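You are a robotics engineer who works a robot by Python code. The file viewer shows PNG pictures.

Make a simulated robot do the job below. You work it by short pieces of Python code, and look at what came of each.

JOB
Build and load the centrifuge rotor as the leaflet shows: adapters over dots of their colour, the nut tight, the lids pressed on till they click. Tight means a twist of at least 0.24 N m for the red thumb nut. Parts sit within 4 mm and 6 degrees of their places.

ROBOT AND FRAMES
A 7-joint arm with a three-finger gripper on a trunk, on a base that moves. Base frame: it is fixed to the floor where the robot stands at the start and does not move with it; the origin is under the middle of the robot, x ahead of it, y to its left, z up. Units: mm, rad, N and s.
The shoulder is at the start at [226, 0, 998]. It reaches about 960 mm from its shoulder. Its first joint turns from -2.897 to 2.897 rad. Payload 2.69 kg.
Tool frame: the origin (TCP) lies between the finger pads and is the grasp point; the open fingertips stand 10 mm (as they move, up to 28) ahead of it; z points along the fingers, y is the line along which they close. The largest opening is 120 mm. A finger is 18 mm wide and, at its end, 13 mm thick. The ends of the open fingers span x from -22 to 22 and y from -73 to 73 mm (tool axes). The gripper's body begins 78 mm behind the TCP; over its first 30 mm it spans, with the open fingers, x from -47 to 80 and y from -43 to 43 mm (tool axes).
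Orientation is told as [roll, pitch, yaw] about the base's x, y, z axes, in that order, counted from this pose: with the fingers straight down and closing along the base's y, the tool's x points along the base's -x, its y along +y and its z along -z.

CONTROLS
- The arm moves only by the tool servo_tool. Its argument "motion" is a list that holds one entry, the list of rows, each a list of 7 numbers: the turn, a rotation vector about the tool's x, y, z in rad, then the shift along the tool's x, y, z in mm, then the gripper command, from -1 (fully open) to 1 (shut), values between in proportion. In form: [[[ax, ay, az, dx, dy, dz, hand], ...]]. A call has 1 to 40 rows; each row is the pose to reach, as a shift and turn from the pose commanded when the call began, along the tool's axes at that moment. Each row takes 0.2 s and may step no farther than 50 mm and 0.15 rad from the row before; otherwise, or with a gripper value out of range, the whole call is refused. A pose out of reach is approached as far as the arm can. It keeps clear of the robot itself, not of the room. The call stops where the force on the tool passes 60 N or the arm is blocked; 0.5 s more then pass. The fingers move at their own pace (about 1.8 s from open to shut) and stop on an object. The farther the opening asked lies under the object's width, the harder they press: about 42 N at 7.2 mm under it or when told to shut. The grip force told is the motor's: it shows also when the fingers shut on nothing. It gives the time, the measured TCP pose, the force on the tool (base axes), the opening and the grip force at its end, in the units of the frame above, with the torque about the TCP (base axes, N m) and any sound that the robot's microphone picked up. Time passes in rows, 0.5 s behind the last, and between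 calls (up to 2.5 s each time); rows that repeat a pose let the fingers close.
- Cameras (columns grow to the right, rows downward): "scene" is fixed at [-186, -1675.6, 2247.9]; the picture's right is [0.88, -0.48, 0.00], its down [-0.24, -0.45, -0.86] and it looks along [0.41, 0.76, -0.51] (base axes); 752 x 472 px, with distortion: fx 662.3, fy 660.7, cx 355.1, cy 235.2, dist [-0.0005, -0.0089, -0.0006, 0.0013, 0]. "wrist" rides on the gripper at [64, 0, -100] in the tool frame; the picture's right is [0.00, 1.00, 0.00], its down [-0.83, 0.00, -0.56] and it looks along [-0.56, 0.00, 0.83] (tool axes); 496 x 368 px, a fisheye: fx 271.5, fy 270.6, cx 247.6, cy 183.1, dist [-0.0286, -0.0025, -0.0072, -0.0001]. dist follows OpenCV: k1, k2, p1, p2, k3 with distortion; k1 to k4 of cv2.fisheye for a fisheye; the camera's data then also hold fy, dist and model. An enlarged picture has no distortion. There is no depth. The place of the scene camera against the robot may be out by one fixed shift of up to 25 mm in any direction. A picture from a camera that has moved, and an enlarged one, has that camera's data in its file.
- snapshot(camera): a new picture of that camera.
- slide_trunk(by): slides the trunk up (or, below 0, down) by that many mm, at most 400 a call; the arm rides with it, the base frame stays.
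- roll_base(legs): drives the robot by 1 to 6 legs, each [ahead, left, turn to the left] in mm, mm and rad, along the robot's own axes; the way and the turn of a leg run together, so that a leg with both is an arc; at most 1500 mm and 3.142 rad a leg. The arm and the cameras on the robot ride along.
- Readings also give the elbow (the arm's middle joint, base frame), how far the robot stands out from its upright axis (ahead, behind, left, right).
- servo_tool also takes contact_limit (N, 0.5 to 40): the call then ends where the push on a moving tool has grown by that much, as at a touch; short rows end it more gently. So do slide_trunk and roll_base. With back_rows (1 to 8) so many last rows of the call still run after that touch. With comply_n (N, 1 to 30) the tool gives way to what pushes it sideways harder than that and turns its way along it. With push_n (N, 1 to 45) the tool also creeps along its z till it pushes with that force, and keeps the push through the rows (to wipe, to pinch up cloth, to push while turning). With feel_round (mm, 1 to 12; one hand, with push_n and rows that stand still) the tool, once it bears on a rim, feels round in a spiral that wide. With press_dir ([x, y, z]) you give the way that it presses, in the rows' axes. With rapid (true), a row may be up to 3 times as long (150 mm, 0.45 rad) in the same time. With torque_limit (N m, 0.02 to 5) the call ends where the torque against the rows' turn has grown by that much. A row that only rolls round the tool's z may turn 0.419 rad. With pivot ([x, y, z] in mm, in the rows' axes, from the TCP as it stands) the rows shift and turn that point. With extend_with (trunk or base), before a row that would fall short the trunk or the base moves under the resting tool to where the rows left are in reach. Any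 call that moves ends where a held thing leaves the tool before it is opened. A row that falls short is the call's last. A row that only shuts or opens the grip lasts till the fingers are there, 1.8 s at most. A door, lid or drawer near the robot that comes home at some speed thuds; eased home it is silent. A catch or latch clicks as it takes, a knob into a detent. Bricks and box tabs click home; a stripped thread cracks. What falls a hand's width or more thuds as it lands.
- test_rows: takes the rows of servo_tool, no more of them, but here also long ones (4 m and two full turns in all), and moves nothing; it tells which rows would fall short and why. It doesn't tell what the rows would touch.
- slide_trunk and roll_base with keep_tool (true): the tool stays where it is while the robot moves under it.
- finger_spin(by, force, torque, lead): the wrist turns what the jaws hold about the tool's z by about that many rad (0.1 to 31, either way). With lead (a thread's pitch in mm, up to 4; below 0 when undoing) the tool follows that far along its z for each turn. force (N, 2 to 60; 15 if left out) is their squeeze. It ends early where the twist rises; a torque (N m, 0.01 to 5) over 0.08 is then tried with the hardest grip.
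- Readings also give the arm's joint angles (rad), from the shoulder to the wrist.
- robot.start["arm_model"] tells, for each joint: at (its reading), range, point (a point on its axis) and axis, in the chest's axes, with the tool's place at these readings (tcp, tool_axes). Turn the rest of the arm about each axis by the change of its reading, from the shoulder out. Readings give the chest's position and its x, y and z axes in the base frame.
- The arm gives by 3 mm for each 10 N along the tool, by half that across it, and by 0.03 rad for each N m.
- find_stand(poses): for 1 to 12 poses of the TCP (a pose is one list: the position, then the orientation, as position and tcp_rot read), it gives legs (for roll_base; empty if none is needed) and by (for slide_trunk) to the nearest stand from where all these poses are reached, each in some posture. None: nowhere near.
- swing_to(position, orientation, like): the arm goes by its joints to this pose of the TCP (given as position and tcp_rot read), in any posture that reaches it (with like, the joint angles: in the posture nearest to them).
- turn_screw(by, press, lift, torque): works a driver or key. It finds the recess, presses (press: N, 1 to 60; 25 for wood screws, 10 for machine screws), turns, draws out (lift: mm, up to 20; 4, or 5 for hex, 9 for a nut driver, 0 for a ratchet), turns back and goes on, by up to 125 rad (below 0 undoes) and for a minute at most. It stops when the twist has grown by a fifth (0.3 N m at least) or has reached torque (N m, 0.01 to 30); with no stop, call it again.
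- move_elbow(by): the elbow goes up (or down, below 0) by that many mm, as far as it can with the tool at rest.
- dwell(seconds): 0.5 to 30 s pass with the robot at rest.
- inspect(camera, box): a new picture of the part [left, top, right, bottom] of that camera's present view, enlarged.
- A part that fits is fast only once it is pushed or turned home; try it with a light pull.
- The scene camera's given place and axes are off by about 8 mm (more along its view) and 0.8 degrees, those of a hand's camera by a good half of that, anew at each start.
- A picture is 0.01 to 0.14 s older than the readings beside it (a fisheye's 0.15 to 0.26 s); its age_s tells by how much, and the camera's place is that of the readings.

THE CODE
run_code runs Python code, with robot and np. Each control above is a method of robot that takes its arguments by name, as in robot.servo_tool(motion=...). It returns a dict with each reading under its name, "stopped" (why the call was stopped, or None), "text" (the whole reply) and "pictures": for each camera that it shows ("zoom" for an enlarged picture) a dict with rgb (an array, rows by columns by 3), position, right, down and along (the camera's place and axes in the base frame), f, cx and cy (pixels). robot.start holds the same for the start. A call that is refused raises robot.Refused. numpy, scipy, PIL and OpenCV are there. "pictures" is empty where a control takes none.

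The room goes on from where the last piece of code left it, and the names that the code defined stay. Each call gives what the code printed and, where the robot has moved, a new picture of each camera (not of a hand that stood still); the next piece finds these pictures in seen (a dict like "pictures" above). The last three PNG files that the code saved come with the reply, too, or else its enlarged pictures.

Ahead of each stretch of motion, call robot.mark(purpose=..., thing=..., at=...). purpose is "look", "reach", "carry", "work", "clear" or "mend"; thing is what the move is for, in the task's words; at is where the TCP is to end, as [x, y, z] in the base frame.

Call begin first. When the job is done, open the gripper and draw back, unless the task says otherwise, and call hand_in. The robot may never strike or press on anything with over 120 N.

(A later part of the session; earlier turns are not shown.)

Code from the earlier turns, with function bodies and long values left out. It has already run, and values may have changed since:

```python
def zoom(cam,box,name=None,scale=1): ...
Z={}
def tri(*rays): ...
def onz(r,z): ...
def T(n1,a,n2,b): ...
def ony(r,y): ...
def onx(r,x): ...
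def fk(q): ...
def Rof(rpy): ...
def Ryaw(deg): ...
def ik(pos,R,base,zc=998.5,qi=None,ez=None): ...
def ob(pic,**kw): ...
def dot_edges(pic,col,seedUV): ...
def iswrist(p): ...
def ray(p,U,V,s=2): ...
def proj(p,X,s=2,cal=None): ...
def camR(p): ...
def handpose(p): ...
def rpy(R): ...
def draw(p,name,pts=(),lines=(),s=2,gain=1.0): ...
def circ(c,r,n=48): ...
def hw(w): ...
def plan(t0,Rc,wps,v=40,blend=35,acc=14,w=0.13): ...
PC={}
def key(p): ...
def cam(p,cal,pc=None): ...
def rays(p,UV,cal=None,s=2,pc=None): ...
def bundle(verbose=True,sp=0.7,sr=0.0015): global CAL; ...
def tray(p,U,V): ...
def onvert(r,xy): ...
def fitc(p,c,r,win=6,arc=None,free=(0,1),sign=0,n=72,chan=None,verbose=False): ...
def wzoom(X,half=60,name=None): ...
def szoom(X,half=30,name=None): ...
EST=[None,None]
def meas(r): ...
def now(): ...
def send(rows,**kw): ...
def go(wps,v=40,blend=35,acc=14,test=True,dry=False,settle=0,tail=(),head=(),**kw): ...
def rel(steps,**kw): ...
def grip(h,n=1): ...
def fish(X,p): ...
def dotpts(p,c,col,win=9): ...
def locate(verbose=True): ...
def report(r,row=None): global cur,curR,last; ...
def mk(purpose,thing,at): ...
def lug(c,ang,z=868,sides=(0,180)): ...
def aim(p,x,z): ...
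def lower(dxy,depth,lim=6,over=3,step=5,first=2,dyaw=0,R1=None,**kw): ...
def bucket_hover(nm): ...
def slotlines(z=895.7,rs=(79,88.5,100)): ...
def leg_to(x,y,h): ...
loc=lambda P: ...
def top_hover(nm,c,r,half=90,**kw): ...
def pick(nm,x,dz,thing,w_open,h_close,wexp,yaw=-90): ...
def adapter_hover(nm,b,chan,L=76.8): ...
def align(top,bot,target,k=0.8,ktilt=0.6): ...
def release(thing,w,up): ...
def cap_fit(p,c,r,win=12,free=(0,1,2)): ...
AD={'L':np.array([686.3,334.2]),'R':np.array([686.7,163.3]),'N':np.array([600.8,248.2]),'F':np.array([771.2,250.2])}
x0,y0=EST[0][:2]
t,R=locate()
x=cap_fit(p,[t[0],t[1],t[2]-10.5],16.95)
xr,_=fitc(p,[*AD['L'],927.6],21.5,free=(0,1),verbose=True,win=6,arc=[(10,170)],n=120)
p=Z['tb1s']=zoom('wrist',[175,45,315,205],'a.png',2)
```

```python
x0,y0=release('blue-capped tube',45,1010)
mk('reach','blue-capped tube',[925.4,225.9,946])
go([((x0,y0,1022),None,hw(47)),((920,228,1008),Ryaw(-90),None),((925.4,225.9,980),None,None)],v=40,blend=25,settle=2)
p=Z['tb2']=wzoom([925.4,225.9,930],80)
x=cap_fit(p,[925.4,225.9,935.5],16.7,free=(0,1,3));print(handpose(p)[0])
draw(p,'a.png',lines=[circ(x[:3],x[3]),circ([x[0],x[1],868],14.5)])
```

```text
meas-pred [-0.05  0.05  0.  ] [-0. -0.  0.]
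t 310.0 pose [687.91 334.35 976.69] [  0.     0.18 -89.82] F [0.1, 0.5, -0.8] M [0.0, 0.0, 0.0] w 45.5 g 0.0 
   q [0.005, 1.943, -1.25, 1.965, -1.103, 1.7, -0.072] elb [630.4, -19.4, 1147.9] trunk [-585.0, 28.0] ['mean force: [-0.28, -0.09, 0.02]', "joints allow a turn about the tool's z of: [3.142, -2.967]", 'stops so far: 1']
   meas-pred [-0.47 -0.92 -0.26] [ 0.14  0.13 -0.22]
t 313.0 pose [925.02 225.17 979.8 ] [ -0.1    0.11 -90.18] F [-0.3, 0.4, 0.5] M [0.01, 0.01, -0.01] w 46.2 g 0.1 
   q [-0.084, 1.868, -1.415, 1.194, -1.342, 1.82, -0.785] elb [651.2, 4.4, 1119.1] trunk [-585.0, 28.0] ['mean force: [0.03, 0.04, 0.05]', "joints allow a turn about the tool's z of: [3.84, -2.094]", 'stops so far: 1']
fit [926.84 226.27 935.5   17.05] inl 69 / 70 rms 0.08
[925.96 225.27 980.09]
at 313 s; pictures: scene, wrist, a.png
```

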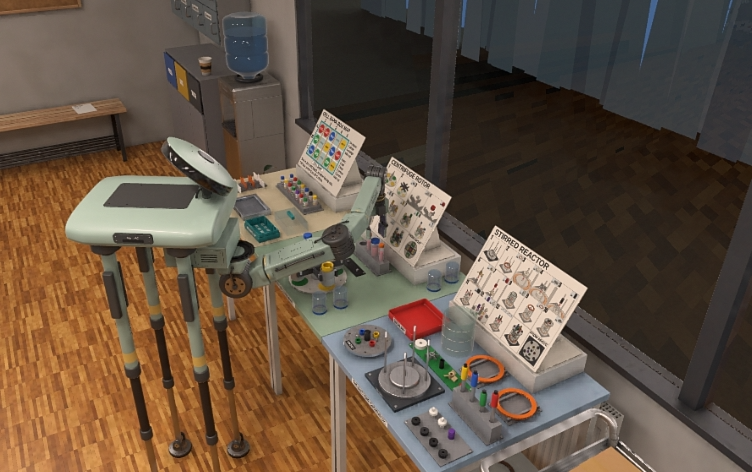

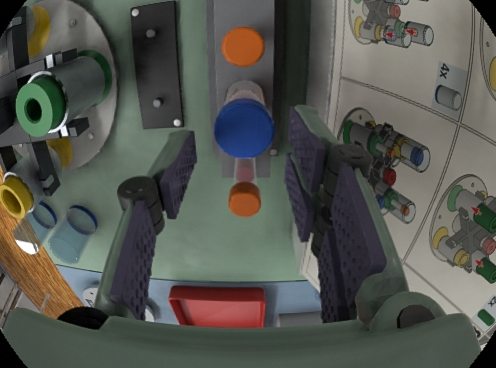

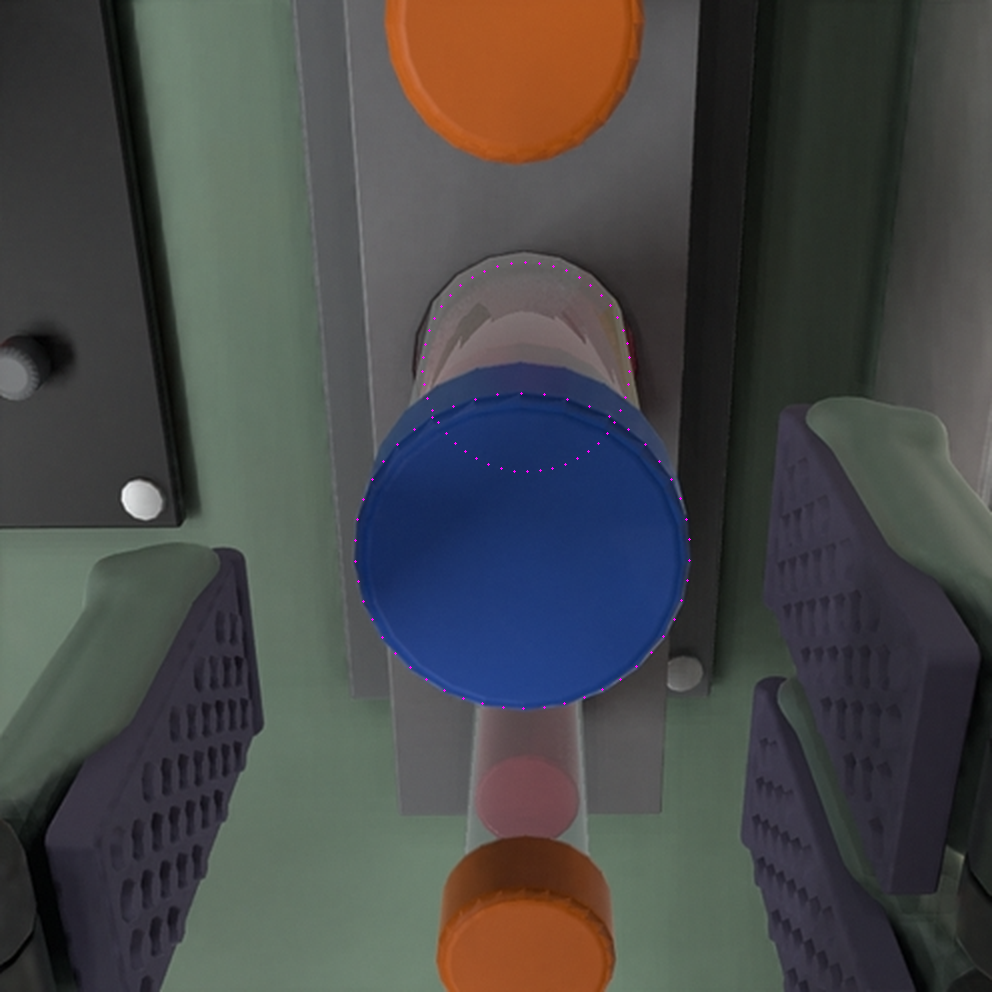

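```python
pick('tb2',x,10.5,'blue-capped tube',43,hw(28),33)
mk('carry','blue-capped tube',[*AD['R'],978])
x0,y0=EST[0][:2]
go([((x0,y0,1022),None,None),((820,185,1068),None,None),((*AD['R'],1072),Ryaw(-90),None),((*AD['R'],1058),None,None)],v=35,blend=22,settle=2)
def tube_hover(nm,b,rc,rt,dz=10,Lc=95):
    p=Z[nm]=zoom('wrist',[175,45,315,205]);PC.pop(key(p),None);t,R=handpose(p)
    x=cap_fit(p,[t[0],t[1],t[2]-dz],rc)
    xr,_=fitc(p,[*AD[b],927.6],21.5,free=(0,1),win=8,arc=[(0,180)],n=120)
    xr,_=fitc(p,xr[:3],21.5,free=(0,1),verbose=True,win=3,arc=[(0,180)],n=120)
    xb,_=fitc(p,x[:3]-[0,0,Lc],rt,free=(0,1),verbose=True,win=5,arc=[(20,160)],n=120)
    draw(p,'a.png',lines=[circ(x[:3],x[3]),circ(xr[:3],xr[3]),circ(xb[:3],rt)],gain=1.2);print('hand',t,rpy(R))
    return x,xb,xr
x,xb,xr=tube_hover('tb2h','R',16.8,14.5)
```

```text
grip at [925.73 225.97 945.71]
   meas-pred [-1.24 -0.45 -0.45] [0.01 0.12 0.22]
t 315.3 pose [924.73 225.61 945.34] [ -0.09   0.01 -89.82] F [-0.1, 0.1, 0.5] M [-0.01, -0.05, 0.03] w 32.4 g 20.1 
   q [-0.065, 1.822, -1.44, 1.25, -1.367, 1.772, -0.771] elb [654.6, -4.0, 1099.9] trunk [-585.0, 28.0] ['mean force: [-0.06, -0.15, -0.15]', "joints allow a turn about the tool's z of: [3.84, -2.094]", 'stops so far: 1']
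   meas-pred [0.46 1.61 1.07] [-0.39 -0.05 -0.23]
t 318.4 pose [ 687.07  164.59 1058.85] [  0.04  -0.32 -90.19] F [1.0, -0.2, -1.0] M [-0.02, -0.01, -0.01] w 32.4 g 19.9 
   q [0.452, 1.948, -0.993, 1.97, -0.97, 1.908, -0.382] elb [534.1, -133.5, 1157.9] trunk [-585.0, 28.0] ['mean force: [-0.34, 0.05, -0.78]', "joints allow a turn about the tool's z of: [3.491, -2.618]", 'stops so far: 1']
fit [ 688.49  165.27 1050.95   16.8 ] inl 59 / 70 rms 0.09
fit [689.   163.07 927.6   21.5 ] inl 54 / 60 rms 0.1
fit [688.97 164.26 955.95  14.5 ] inl 46 / 46 rms 0.06
hand [ 688.41  164.32 1058.73] [  0.04  -0.39 -90.23]
at 318 s; pictures: scene, wrist, a.png
```

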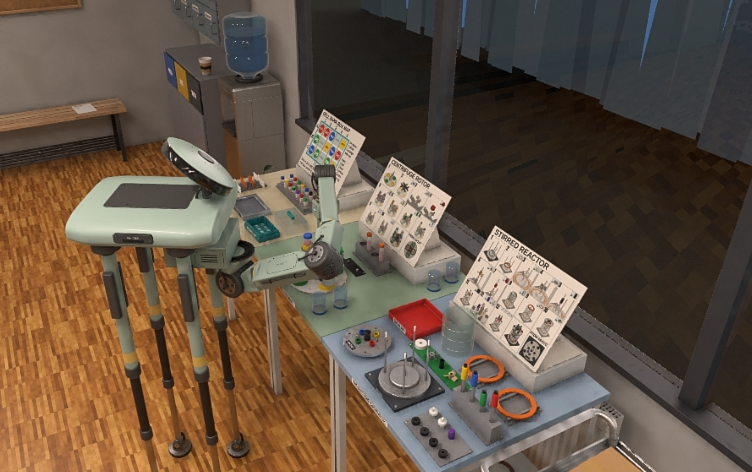

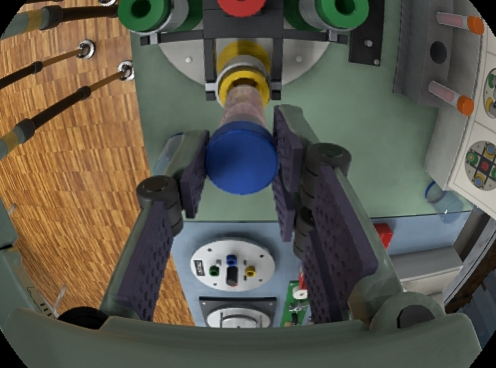

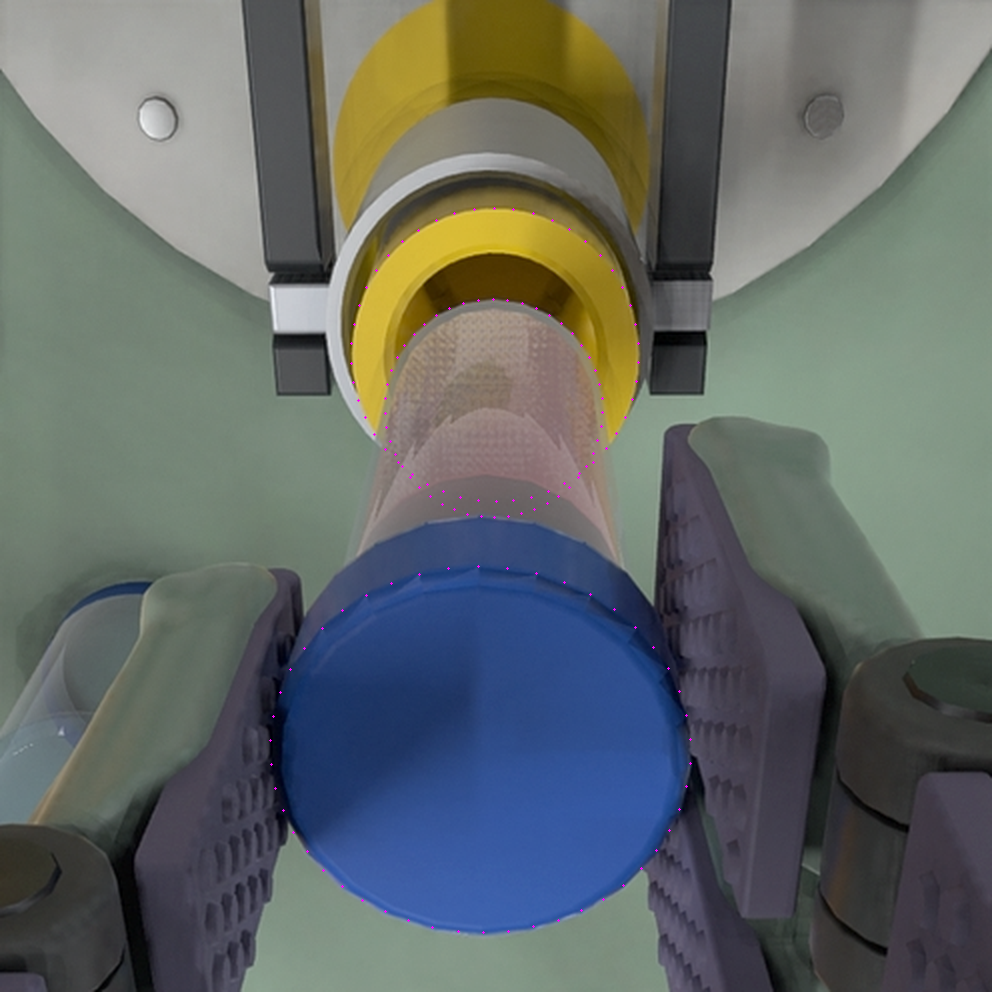

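```python
mk('carry','blue-capped tube',[*AD['R'],977])
z0=EST[0][2]
r=lower((0.15,-1.3),81.5,lim=4,over=4,first=3)
assert abs(EST[0][2]-976.8)<2.5
x0,y0=release('blue-capped tube',45,1010)
mk('reach','orange-capped tube',[925.6,178,950])
go([((x0,y0,1022),None,hw(40)),((920,178,1010),Ryaw(-90),hw(36)),((925.6,178,984),None,None)],v=40,blend=25,settle=2)
p=Z['to2']=wzoom([925.6,178,932],65)
x=cap_fit(p,[925.6,178,939.8],10.3,free=(0,1,3));print(handpose(p)[0])
draw(p,'a.png',lines=[circ(x[:3],x[3]),circ([x[0],x[1],868],8)])
```

```text
t 323.0 pose [686.92 162.59 976.6 ] [ -0.06  -0.35 -90.3 ] F [1.0, -0.4, 0.6] M [0.03, -0.03, -0.01] w 32.4 g 19.4 
   q [0.483, 1.841, -1.117, 2.129, -1.094, 1.794, -0.354] elb [537.1, -150.5, 1120.2] trunk [-585.0, 28.0] ["joints allow a turn about the tool's z of: [3.491, -2.618]", 'stops so far: 1', "stopped in row 20: the force on the tool changed by as much as was asked; the commanded pose now lies on the row's line, as far along as the tool got"]
went down 82.25784378685603 of 81.5
   meas-pred [-0.85  0.66 -0.18] [-0.02 -0.04 -0.01]
t 323.6 pose [686.49 162.92 976.51] [ -0.04  -0.36 -90.31] F [-0.4, -0.1, 0.2] M [-0.03, 0.0, -0.01] w 45.2 g 0.1 
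   q [0.485, 1.841, -1.117, 2.131, -1.093, 1.794, -0.353] elb [537.1, -150.5, 1120.2] trunk [-585.0, 28.0] ['mean force: [0.02, 0.03, 0.37]', "joints allow a turn about the tool's z of: [3.491, -2.618]", 'stops so far: 1']
   meas-pred [ 2.01 -0.39 -0.31] [ 0.15 -0.22  0.16]
t 326.1 pose [927.21 177.69 983.75] [  0.18   0.12 -89.87] F [-0.8, -0.1, -1.0] M [-0.02, 0.0, -0.03] w 36.9 g 0.1 
   q [0.003, 1.864, -1.391, 1.215, -1.351, 1.833, -0.857] elb [639.9, -22.7, 1118.7] trunk [-585.0, 28.0] ['mean force: [0.0, -0.21, -0.01]', "joints allow a turn about the tool's z of: [3.84, -2.094]", 'stops so far: 1']
fit [928.9  176.61 939.8   10.35] inl 70 / 70 rms 0.06
[928.82 176.92 983.37]
at 326 s; pictures: scene, wrist, a.png
```

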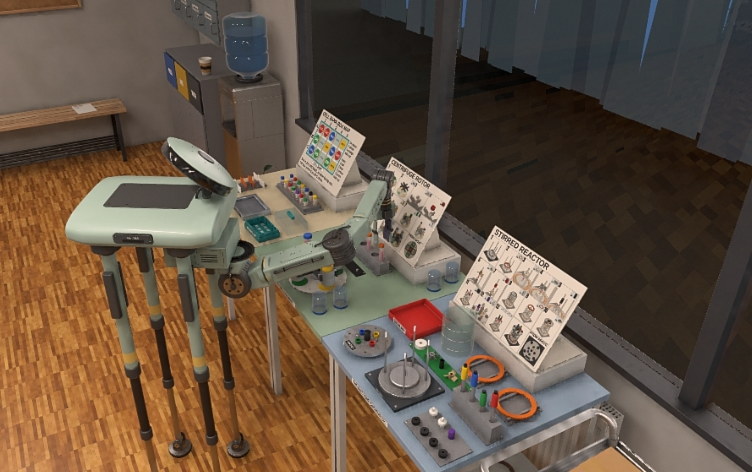

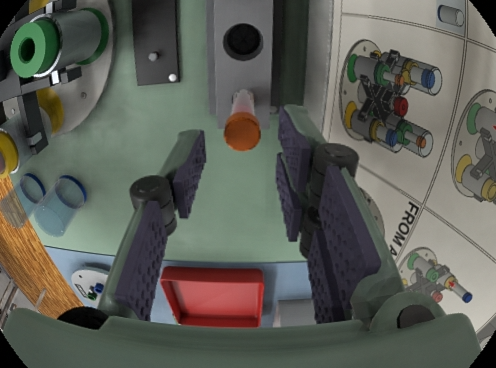

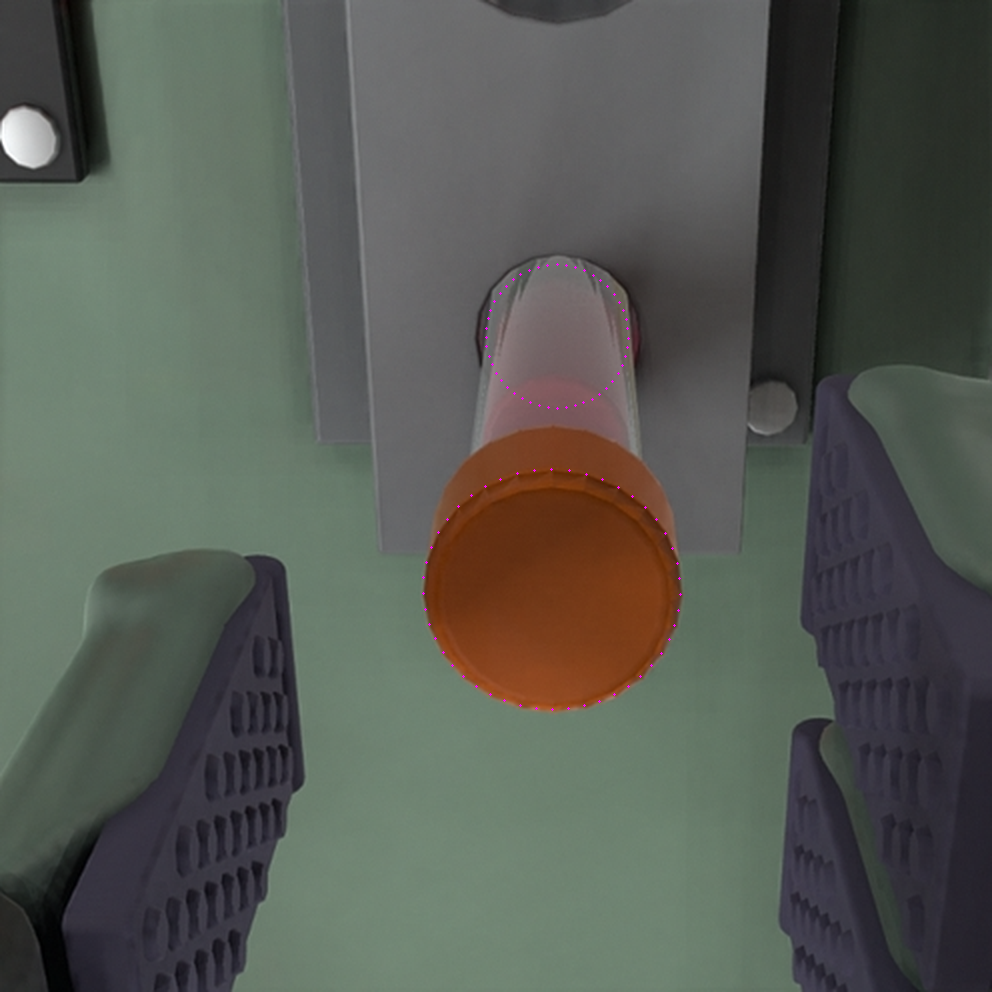

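```python
pick('to2',x,11,'orange-capped tube',31,hw(14.5),19.5)
mk('carry','orange-capped tube',[*AD['N'],982])
x0,y0=EST[0][:2]
go([((x0,y0,1027),None,None),((800,125,1072),None,None),((635,100,1075),None,None),((*AD['N'],1075),Ryaw(-90),None),((*AD['N'],1063),None,None)],v=35,blend=30,settle=2)
x,xb,xr=tube_hover('to2h','N',10.3,8.0,Lc=97)
```

```text
grip at [927.27 177.44 951.18]
   meas-pred [-1.49  1.1   0.84] [0.34 0.12 0.18]
t 328.5 pose [926.08 178.32 951.85] [ -0.1    0.27 -89.86] F [0.1, -0.3, 1.1] M [0.01, -0.03, -0.01] w 19.7 g 23.8 
   q [0.024, 1.82, -1.414, 1.264, -1.37, 1.789, -0.84] elb [645.0, -29.4, 1101.6] trunk [-585.0, 28.0] ['mean force: [0.0, 0.13, -0.17]', "joints allow a turn about the tool's z of: [3.84, -2.094]", 'stops so far: 1']
   meas-pred [ 1.39  1.84 -0.22] [-0.01  0.19  0.12]
t 332.7 pose [ 601.91  249.67 1062.82] [ -0.16  -0.01 -89.9 ] F [0.2, 0.5, 0.1] M [0.02, 0.02, -0.01] w 19.7 g 24.2 
   q [0.314, 2.035, -0.908, 2.117, -0.81, 1.812, -0.061] elb [555.9, -92.4, 1191.5] trunk [-585.0, 28.0] ['mean force: [0.36, 0.03, -0.36]', "joints allow a turn about the tool's z of: [3.142, -3.142]", 'stops so far: 1']
fit [ 603.5   250.05 1051.44   10.3 ] inl 59 / 70 rms 0.1
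fit [601.62 251.3  927.6   21.5 ] inl 49 / 60 rms 0.16
fit [602.94 250.38 954.44   8.  ] inl 46 / 46 rms 0.04
hand [ 603.48  249.97 1062.85] [ -0.1    0.04 -89.86]
at 333 s; pictures: scene, wrist, a.png
```

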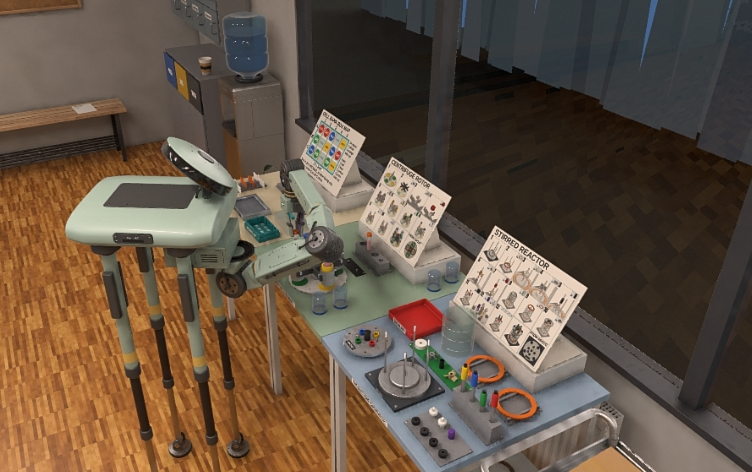

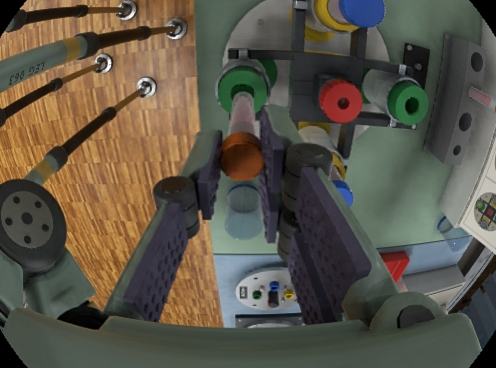

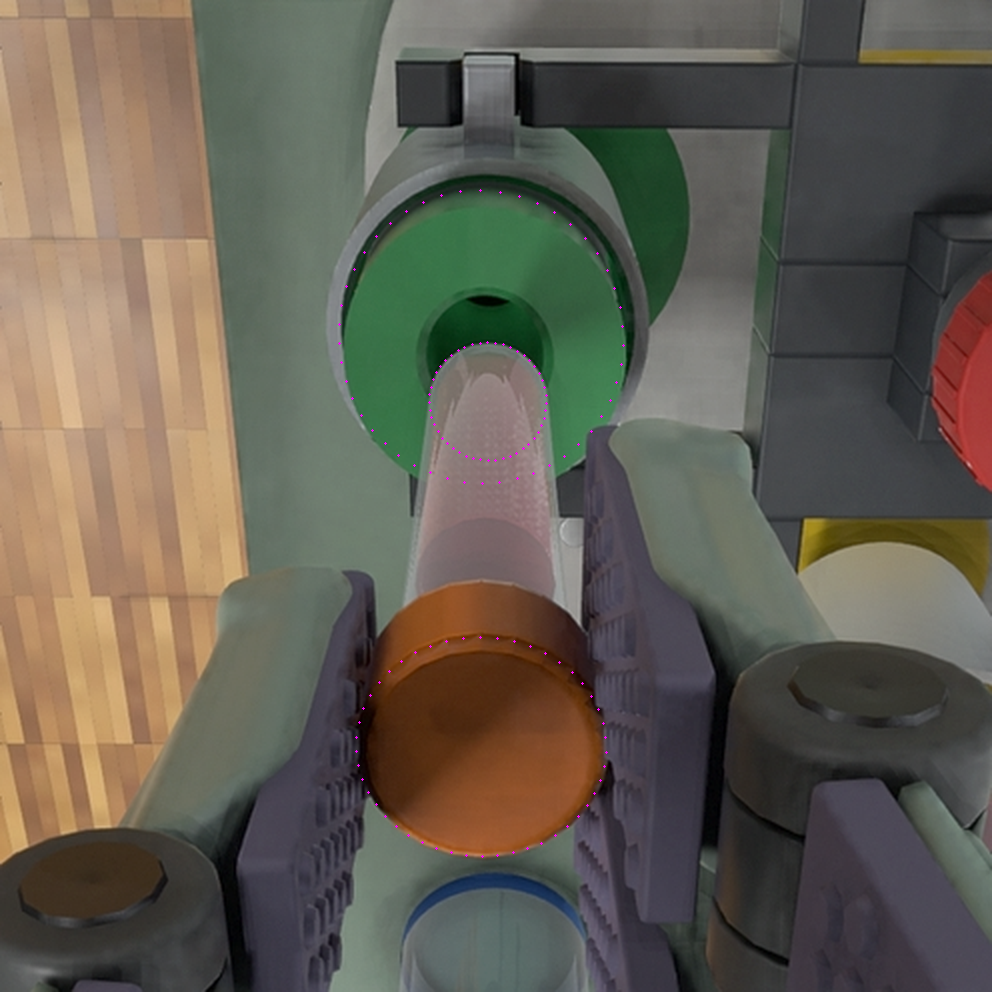

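```python
xg,_=fitc(Z['g2'],[930.51,401.34,896.6],10.4,free=(3,),verbose=True,win=3)
RB=xg[3]
p=Z['to2h']
xr,_=fitc(p,[601.8,249,927.6],RB,free=(0,1),verbose=True,win=3,arc=[(-10,190)],n=120)
draw(p,'a.png',lines=[circ(xr[:3],RB),circ(xr[:3],21.5),circ(xb[:3],8)],gain=1.2)
```

```text
fit [930.51 401.34 896.6   10.5 ] inl 57 / 72 rms 0.05
fit [602.07 249.17 927.6   10.5 ] inl 66 / 66 rms 0.04
at 333 s; pictures: a.png
```

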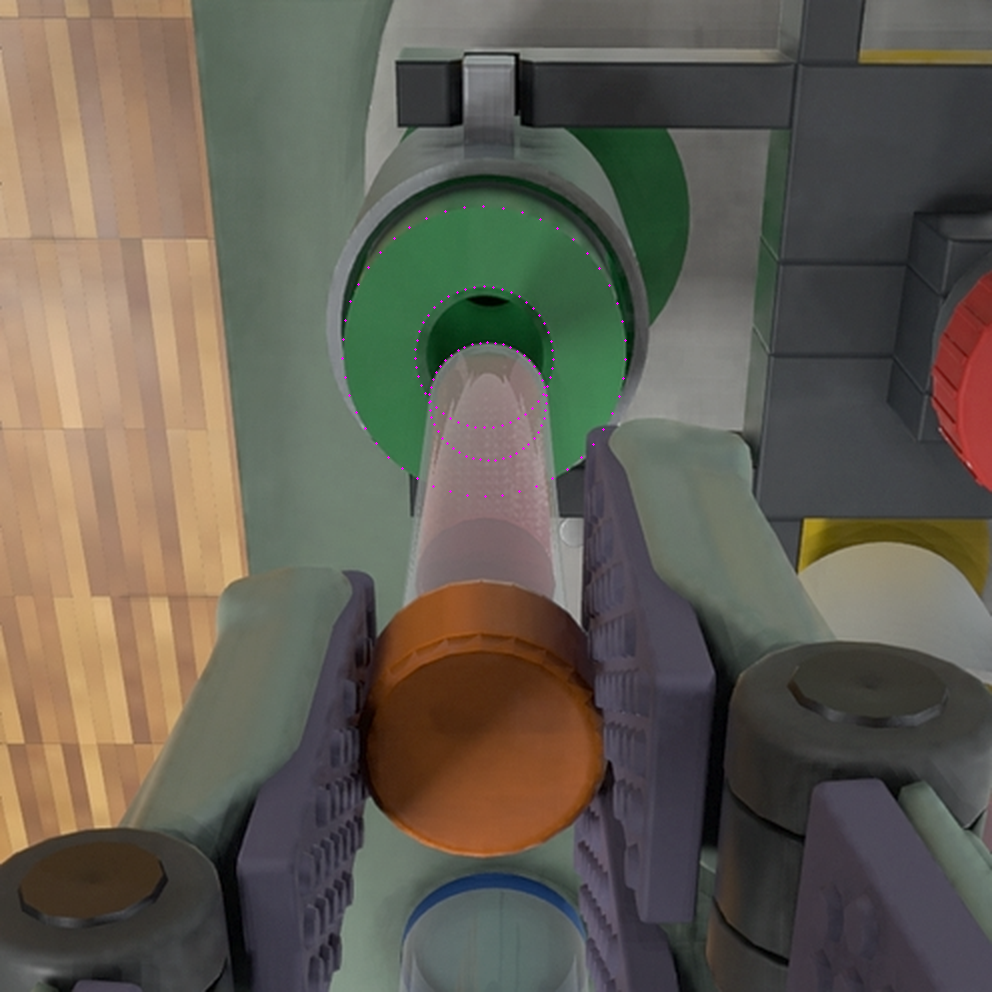

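```python
mk('carry','orange-capped tube',[*AD['N'],983])
r=lower(0.85*(xr[:2]-(xb[:2]*0.7+x[:2]*0.3)),79.5,lim=4,over=5,first=3)
assert abs(EST[0][2]-983.3)<2.5
x0,y0=release('orange-capped tube',33,1015)
mk('reach','orange-capped tube',[926,273.6,951])
go([((x0,y0,1025),None,hw(36)),((920,272,1015),Ryaw(-90),None),((926,273.6,984),None,None)],v=40,blend=25,settle=2)
p=Z['to1']=wzoom([926,273.6,932],65)
x=cap_fit(p,[926,273.6,939.8],10.3,free=(0,1,3));print(handpose(p)[0])
draw(p,'a.png',lines=[circ(x[:3],x[3]),circ([x[0],x[1],868],8)])
```

```text
t 337.3 pose [599.7  248.13 984.08] [ -0.09  -0.13 -90.38] F [0.4, -0.3, 1.1] M [0.03, -0.02, -0.02] w 19.7 g 24.0 
   q [0.335, 1.955, -1.037, 2.29, -0.93, 1.681, -0.017] elb [564.2, -106.0, 1162.3] trunk [-585.0, 28.0] ["joints allow a turn about the tool's z of: [3.142, -3.142]", 'stops so far: 1', "stopped in row 20: the force on the tool changed by as much as was asked; the commanded pose now lies on the row's line, as far along as the tool got"]
went down 78.74524172403073 of 79.5
   meas-pred [-0.01  0.   -0.05] [0. 0. 0.]
t 337.8 pose [599.7  248.13 984.05] [ -0.09  -0.13 -90.38] F [-0.5, -0.1, -0.7] M [0.0, 0.0, 0.02] w 33.1 g 0.0 
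   q [0.335, 1.955, -1.037, 2.29, -0.93, 1.681, -0.017] elb [564.2, -106.0, 1162.3] trunk [-585.0, 28.0] ['mean force: [0.19, -0.35, 0.1]', "joints allow a turn about the tool's z of: [3.142, -3.142]", 'stops so far: 1']
   meas-pred [0.77 0.68 1.33] [-0.16  0.01 -0.09]
t 340.9 pose [926.61 274.14 985.06] [ -0.01  -0.12 -90.07] F [-0.3, -0.6, -0.2] M [0.01, 0.0, 0.01] w 36.4 g 0.1 
   q [-0.201, 1.899, -1.464, 1.119, -1.318, 1.806, -0.752] elb [664.2, 46.0, 1127.4] trunk [-585.0, 28.0] ['mean force: [-0.13, -0.04, -0.07]', "joints allow a turn about the tool's z of: [3.84, -2.269]", 'stops so far: 1']
fit [926.8  273.75 939.8   10.53] inl 69 / 70 rms 0.05
[927.83 274.85 985.46]
at 341 s; pictures: scene, wrist, a.png
```

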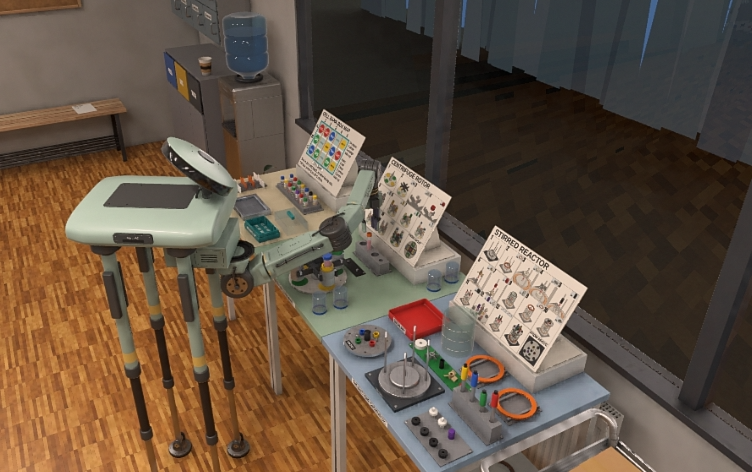

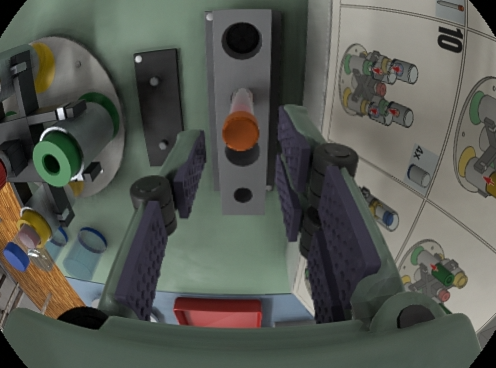

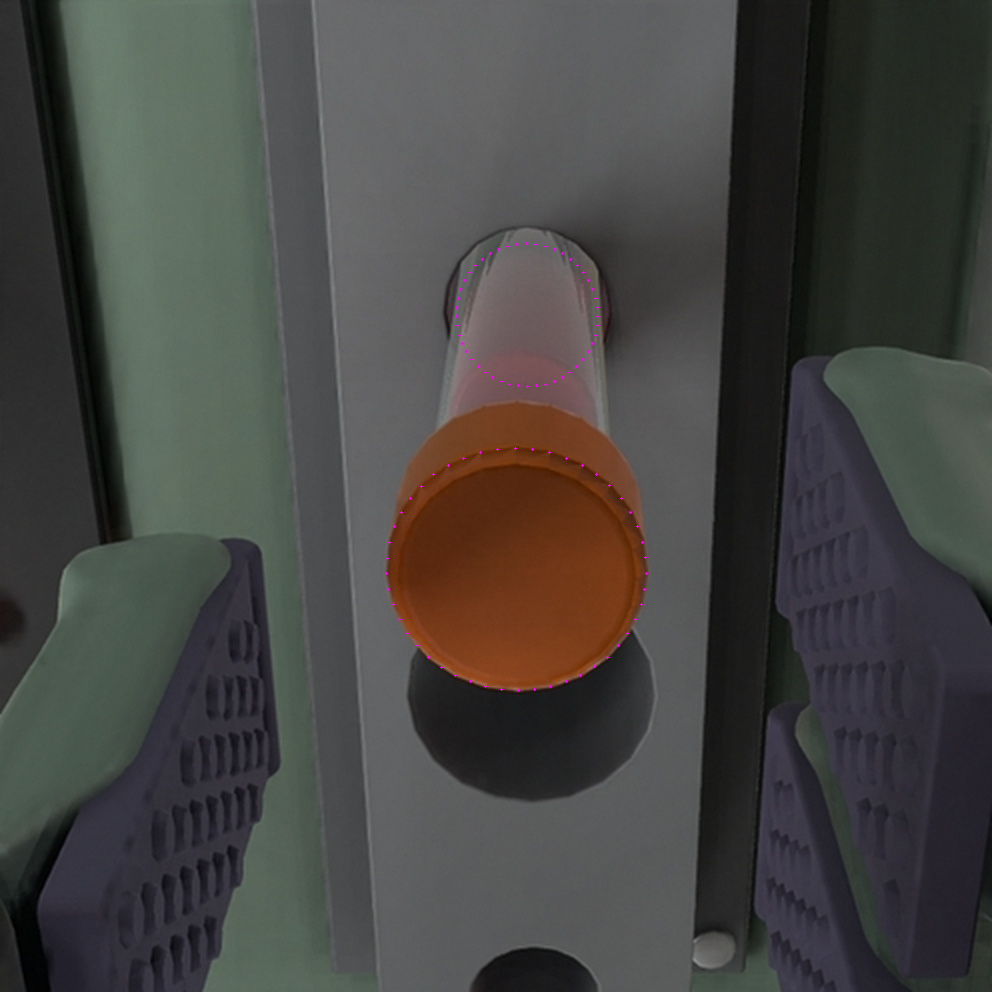

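```python
x=cap_fit(Z['to1'],x[:3],10.38)
pick('to1',x,10.5,'orange-capped tube',31,hw(14.5),19.5)
mk('carry','orange-capped tube',[*AD['F'],982])
x0,y0=EST[0][:2]
go([((x0,y0,1027),None,None),((840,258,1072),None,None),((*AD['F'],1076),Ryaw(-90),None),((*AD['F'],1063),None,None)],v=35,blend=22,settle=2)
p=Z['to1h']=zoom('wrist',[175,45,315,205]);t,R=handpose(p)
x=cap_fit(p,[t[0],t[1],t[2]-10.5],10.3)
xb,_=fitc(p,x[:3]-[0,0,97],8,free=(0,1),verbose=True,win=5,arc=[(20,160)],n=120)
xr,_=fitc(p,[t[0],t[1]+0.3,927.6],RB,free=(0,1),verbose=True,win=5,arc=[(-10,190)],n=120)
draw(p,'a.png',lines=[circ(x[:3],x[3]),circ(xr[:3],RB),circ(xr[:3],21.5),circ(xb[:3],8)],gain=1.2)
```

```text
fit [926.84 274.62 941.8   10.38] inl 69 / 70 rms 0.05
grip at [925.82 273.95 951.9 ]
   meas-pred [-0.83  0.3  -1.1 ] [ 0.26 -0.28  0.53]
t 343.4 pose [925.16 274.2  951.02] [  0.22   0.2  -89.57] F [0.4, -0.4, 0.3] M [0.0, 0.01, 0.0] w 19.6 g 20.6 
   q [-0.166, 1.854, -1.478, 1.199, -1.339, 1.749, -0.73] elb [666.1, 32.8, 1114.4] trunk [-585.0, 28.0] ['mean force: [-0.03, -0.18, 0.03]', "joints allow a turn about the tool's z of: [3.84, -2.269]", 'stops so far: 1']
   meas-pred [0.49 0.95 1.28] [-0.2   0.08  0.05]
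t 345.9 pose [ 771.59  250.96 1064.02] [ -0.07  -0.16 -89.96] F [-0.1, -0.8, -0.6] M [-0.01, 0.02, 0.03] w 19.6 g 19.7 
   q [0.12, 2.028, -1.201, 1.648, -1.065, 1.869, -0.429] elb [598.7, -40.8, 1178.8] trunk [-585.0, 28.0] ['mean force: [0.01, 0.0, -0.43]', "joints allow a turn about the tool's z of: [3.491, -2.618]", 'stops so far: 1']
fit [ 772.84  250.73 1054.31   10.3 ] inl 64 / 70 rms 0.1
fit [772.48 250.73 957.31   8.  ] inl 46 / 46 rms 0.04
fit [772.8  250.33 927.6   10.5 ] inl 66 / 66 rms 0.04
at 346 s; pictures: scene, wrist, a.png
```

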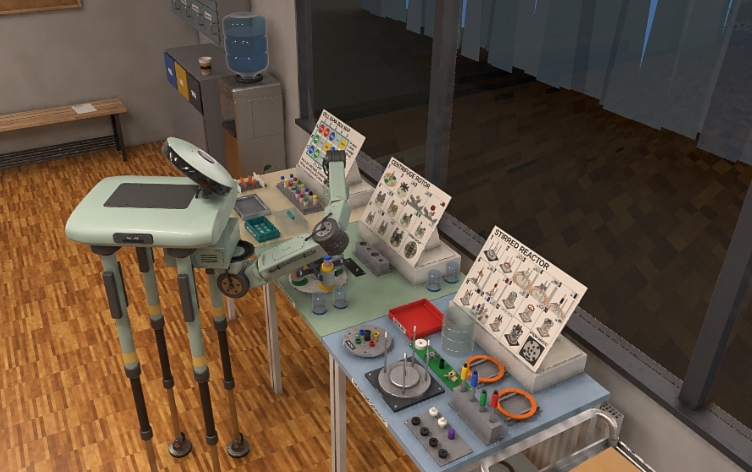

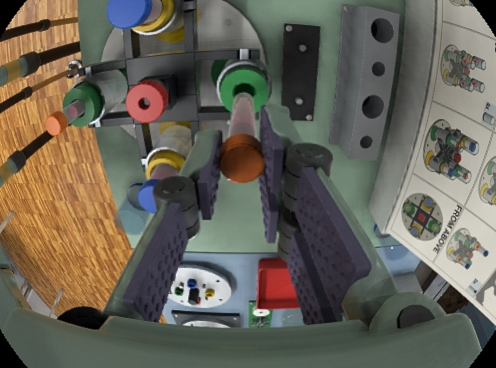

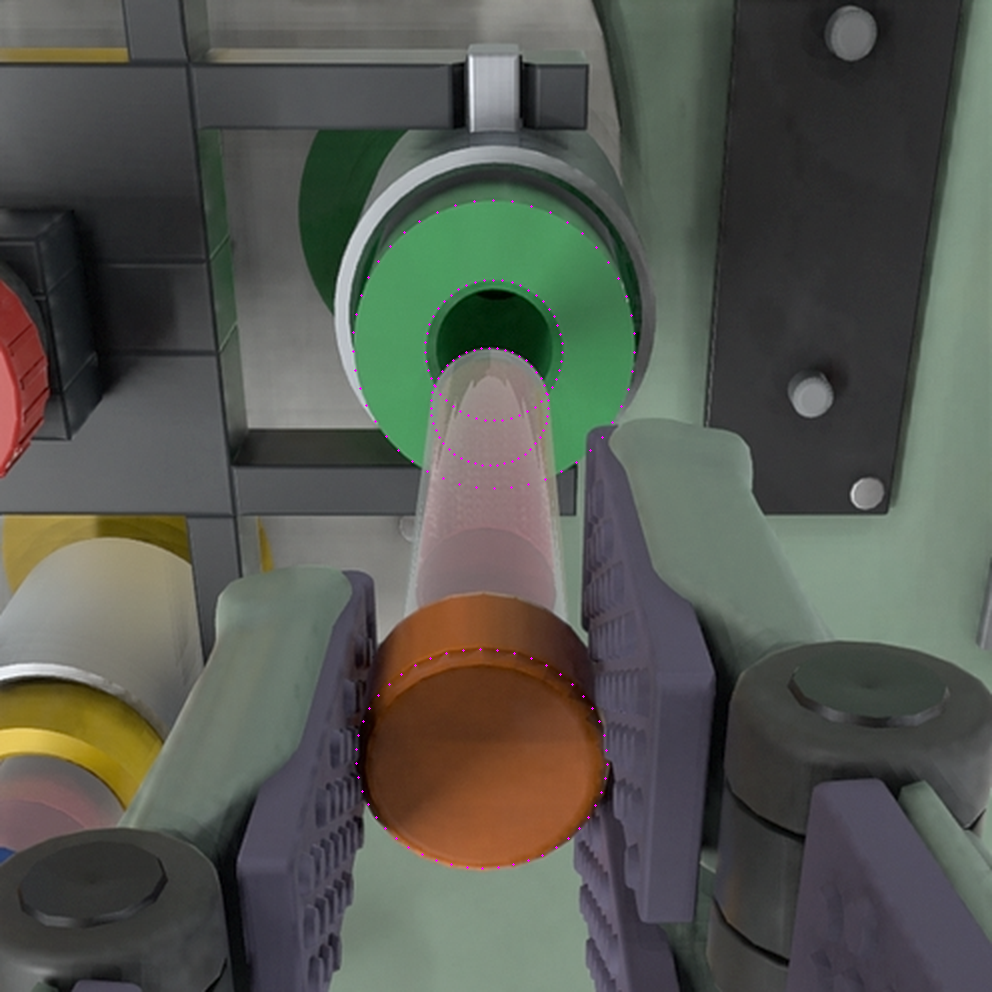

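```python
mk('carry','orange-capped tube',[*AD['F'],983])
r=lower(0.85*(xr[:2]-(xb[:2]*0.7+x[:2]*0.3)),81.5,lim=4,over=4,first=3)
BL=[-0.5,-0.5,1]
LD={}
for k,pic,uv in[(1,'s_front',(232,557)),(2,'s_front',(566,467)),(3,'s_right',(928,597)),(4,'s_right',(1206,467))]:
    c=onz(ray(Z[pic],*uv),819.5)
    x,_=fitc(Z[pic],c,26,free=(0,1,3),verbose=True,win=4,arc=[(170,310)] if k>2 else [(160,255)] if k==1 else [(200,300)],chan=BL,sign=-1,n=120);LD[k]=x[:2]
draw(Z['s_right'],'a.png',lines=[circ([*LD[k],z],26) for k in(3,4) for z in(819.5,825.5,886)])
draw(Z['w21a'],'b.png',lines=[circ([*LD[k],z],26) for k in(1,2) for z in(819.5,886)])
draw(Z['s_front'],'c.png',lines=[circ([*LD[k],z],26) for k in(1,2) for z in(819.5,886)])
```

```text
t 350.4 pose [772.2  250.68 982.78] [ -0.07  -0.16 -90.  ] F [0.5, 0.4, 0.7] M [0.02, -0.02, 0.04] w 19.6 g 19.9 
   q [0.154, 1.927, -1.293, 1.799, -1.155, 1.745, -0.387] elb [608.4, -63.6, 1147.0] trunk [-585.0, 28.0] ["joints allow a turn about the tool's z of: [3.491, -2.618]", 'stops so far: 1', "stopped in row 20: the force on the tool changed by as much as was asked; the commanded pose now lies on the row's line, as far along as the tool got"]
went down 81.243476532822 of 81.5
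fit [600.22  56.35 819.5   26.03] inl 31 / 31 rms 0.08
fit [682.78  51.51 819.5   26.21] inl 33 / 33 rms 0.07
fit [1040.83  -18.83  819.5    26.16] inl 46 / 46 rms 0.06
fit [1132.17   -4.48  819.5    26.15] inl 46 / 46 rms 0.07
at 350 s; pictures: scene, wrist, a.png, b.png, c.png
```

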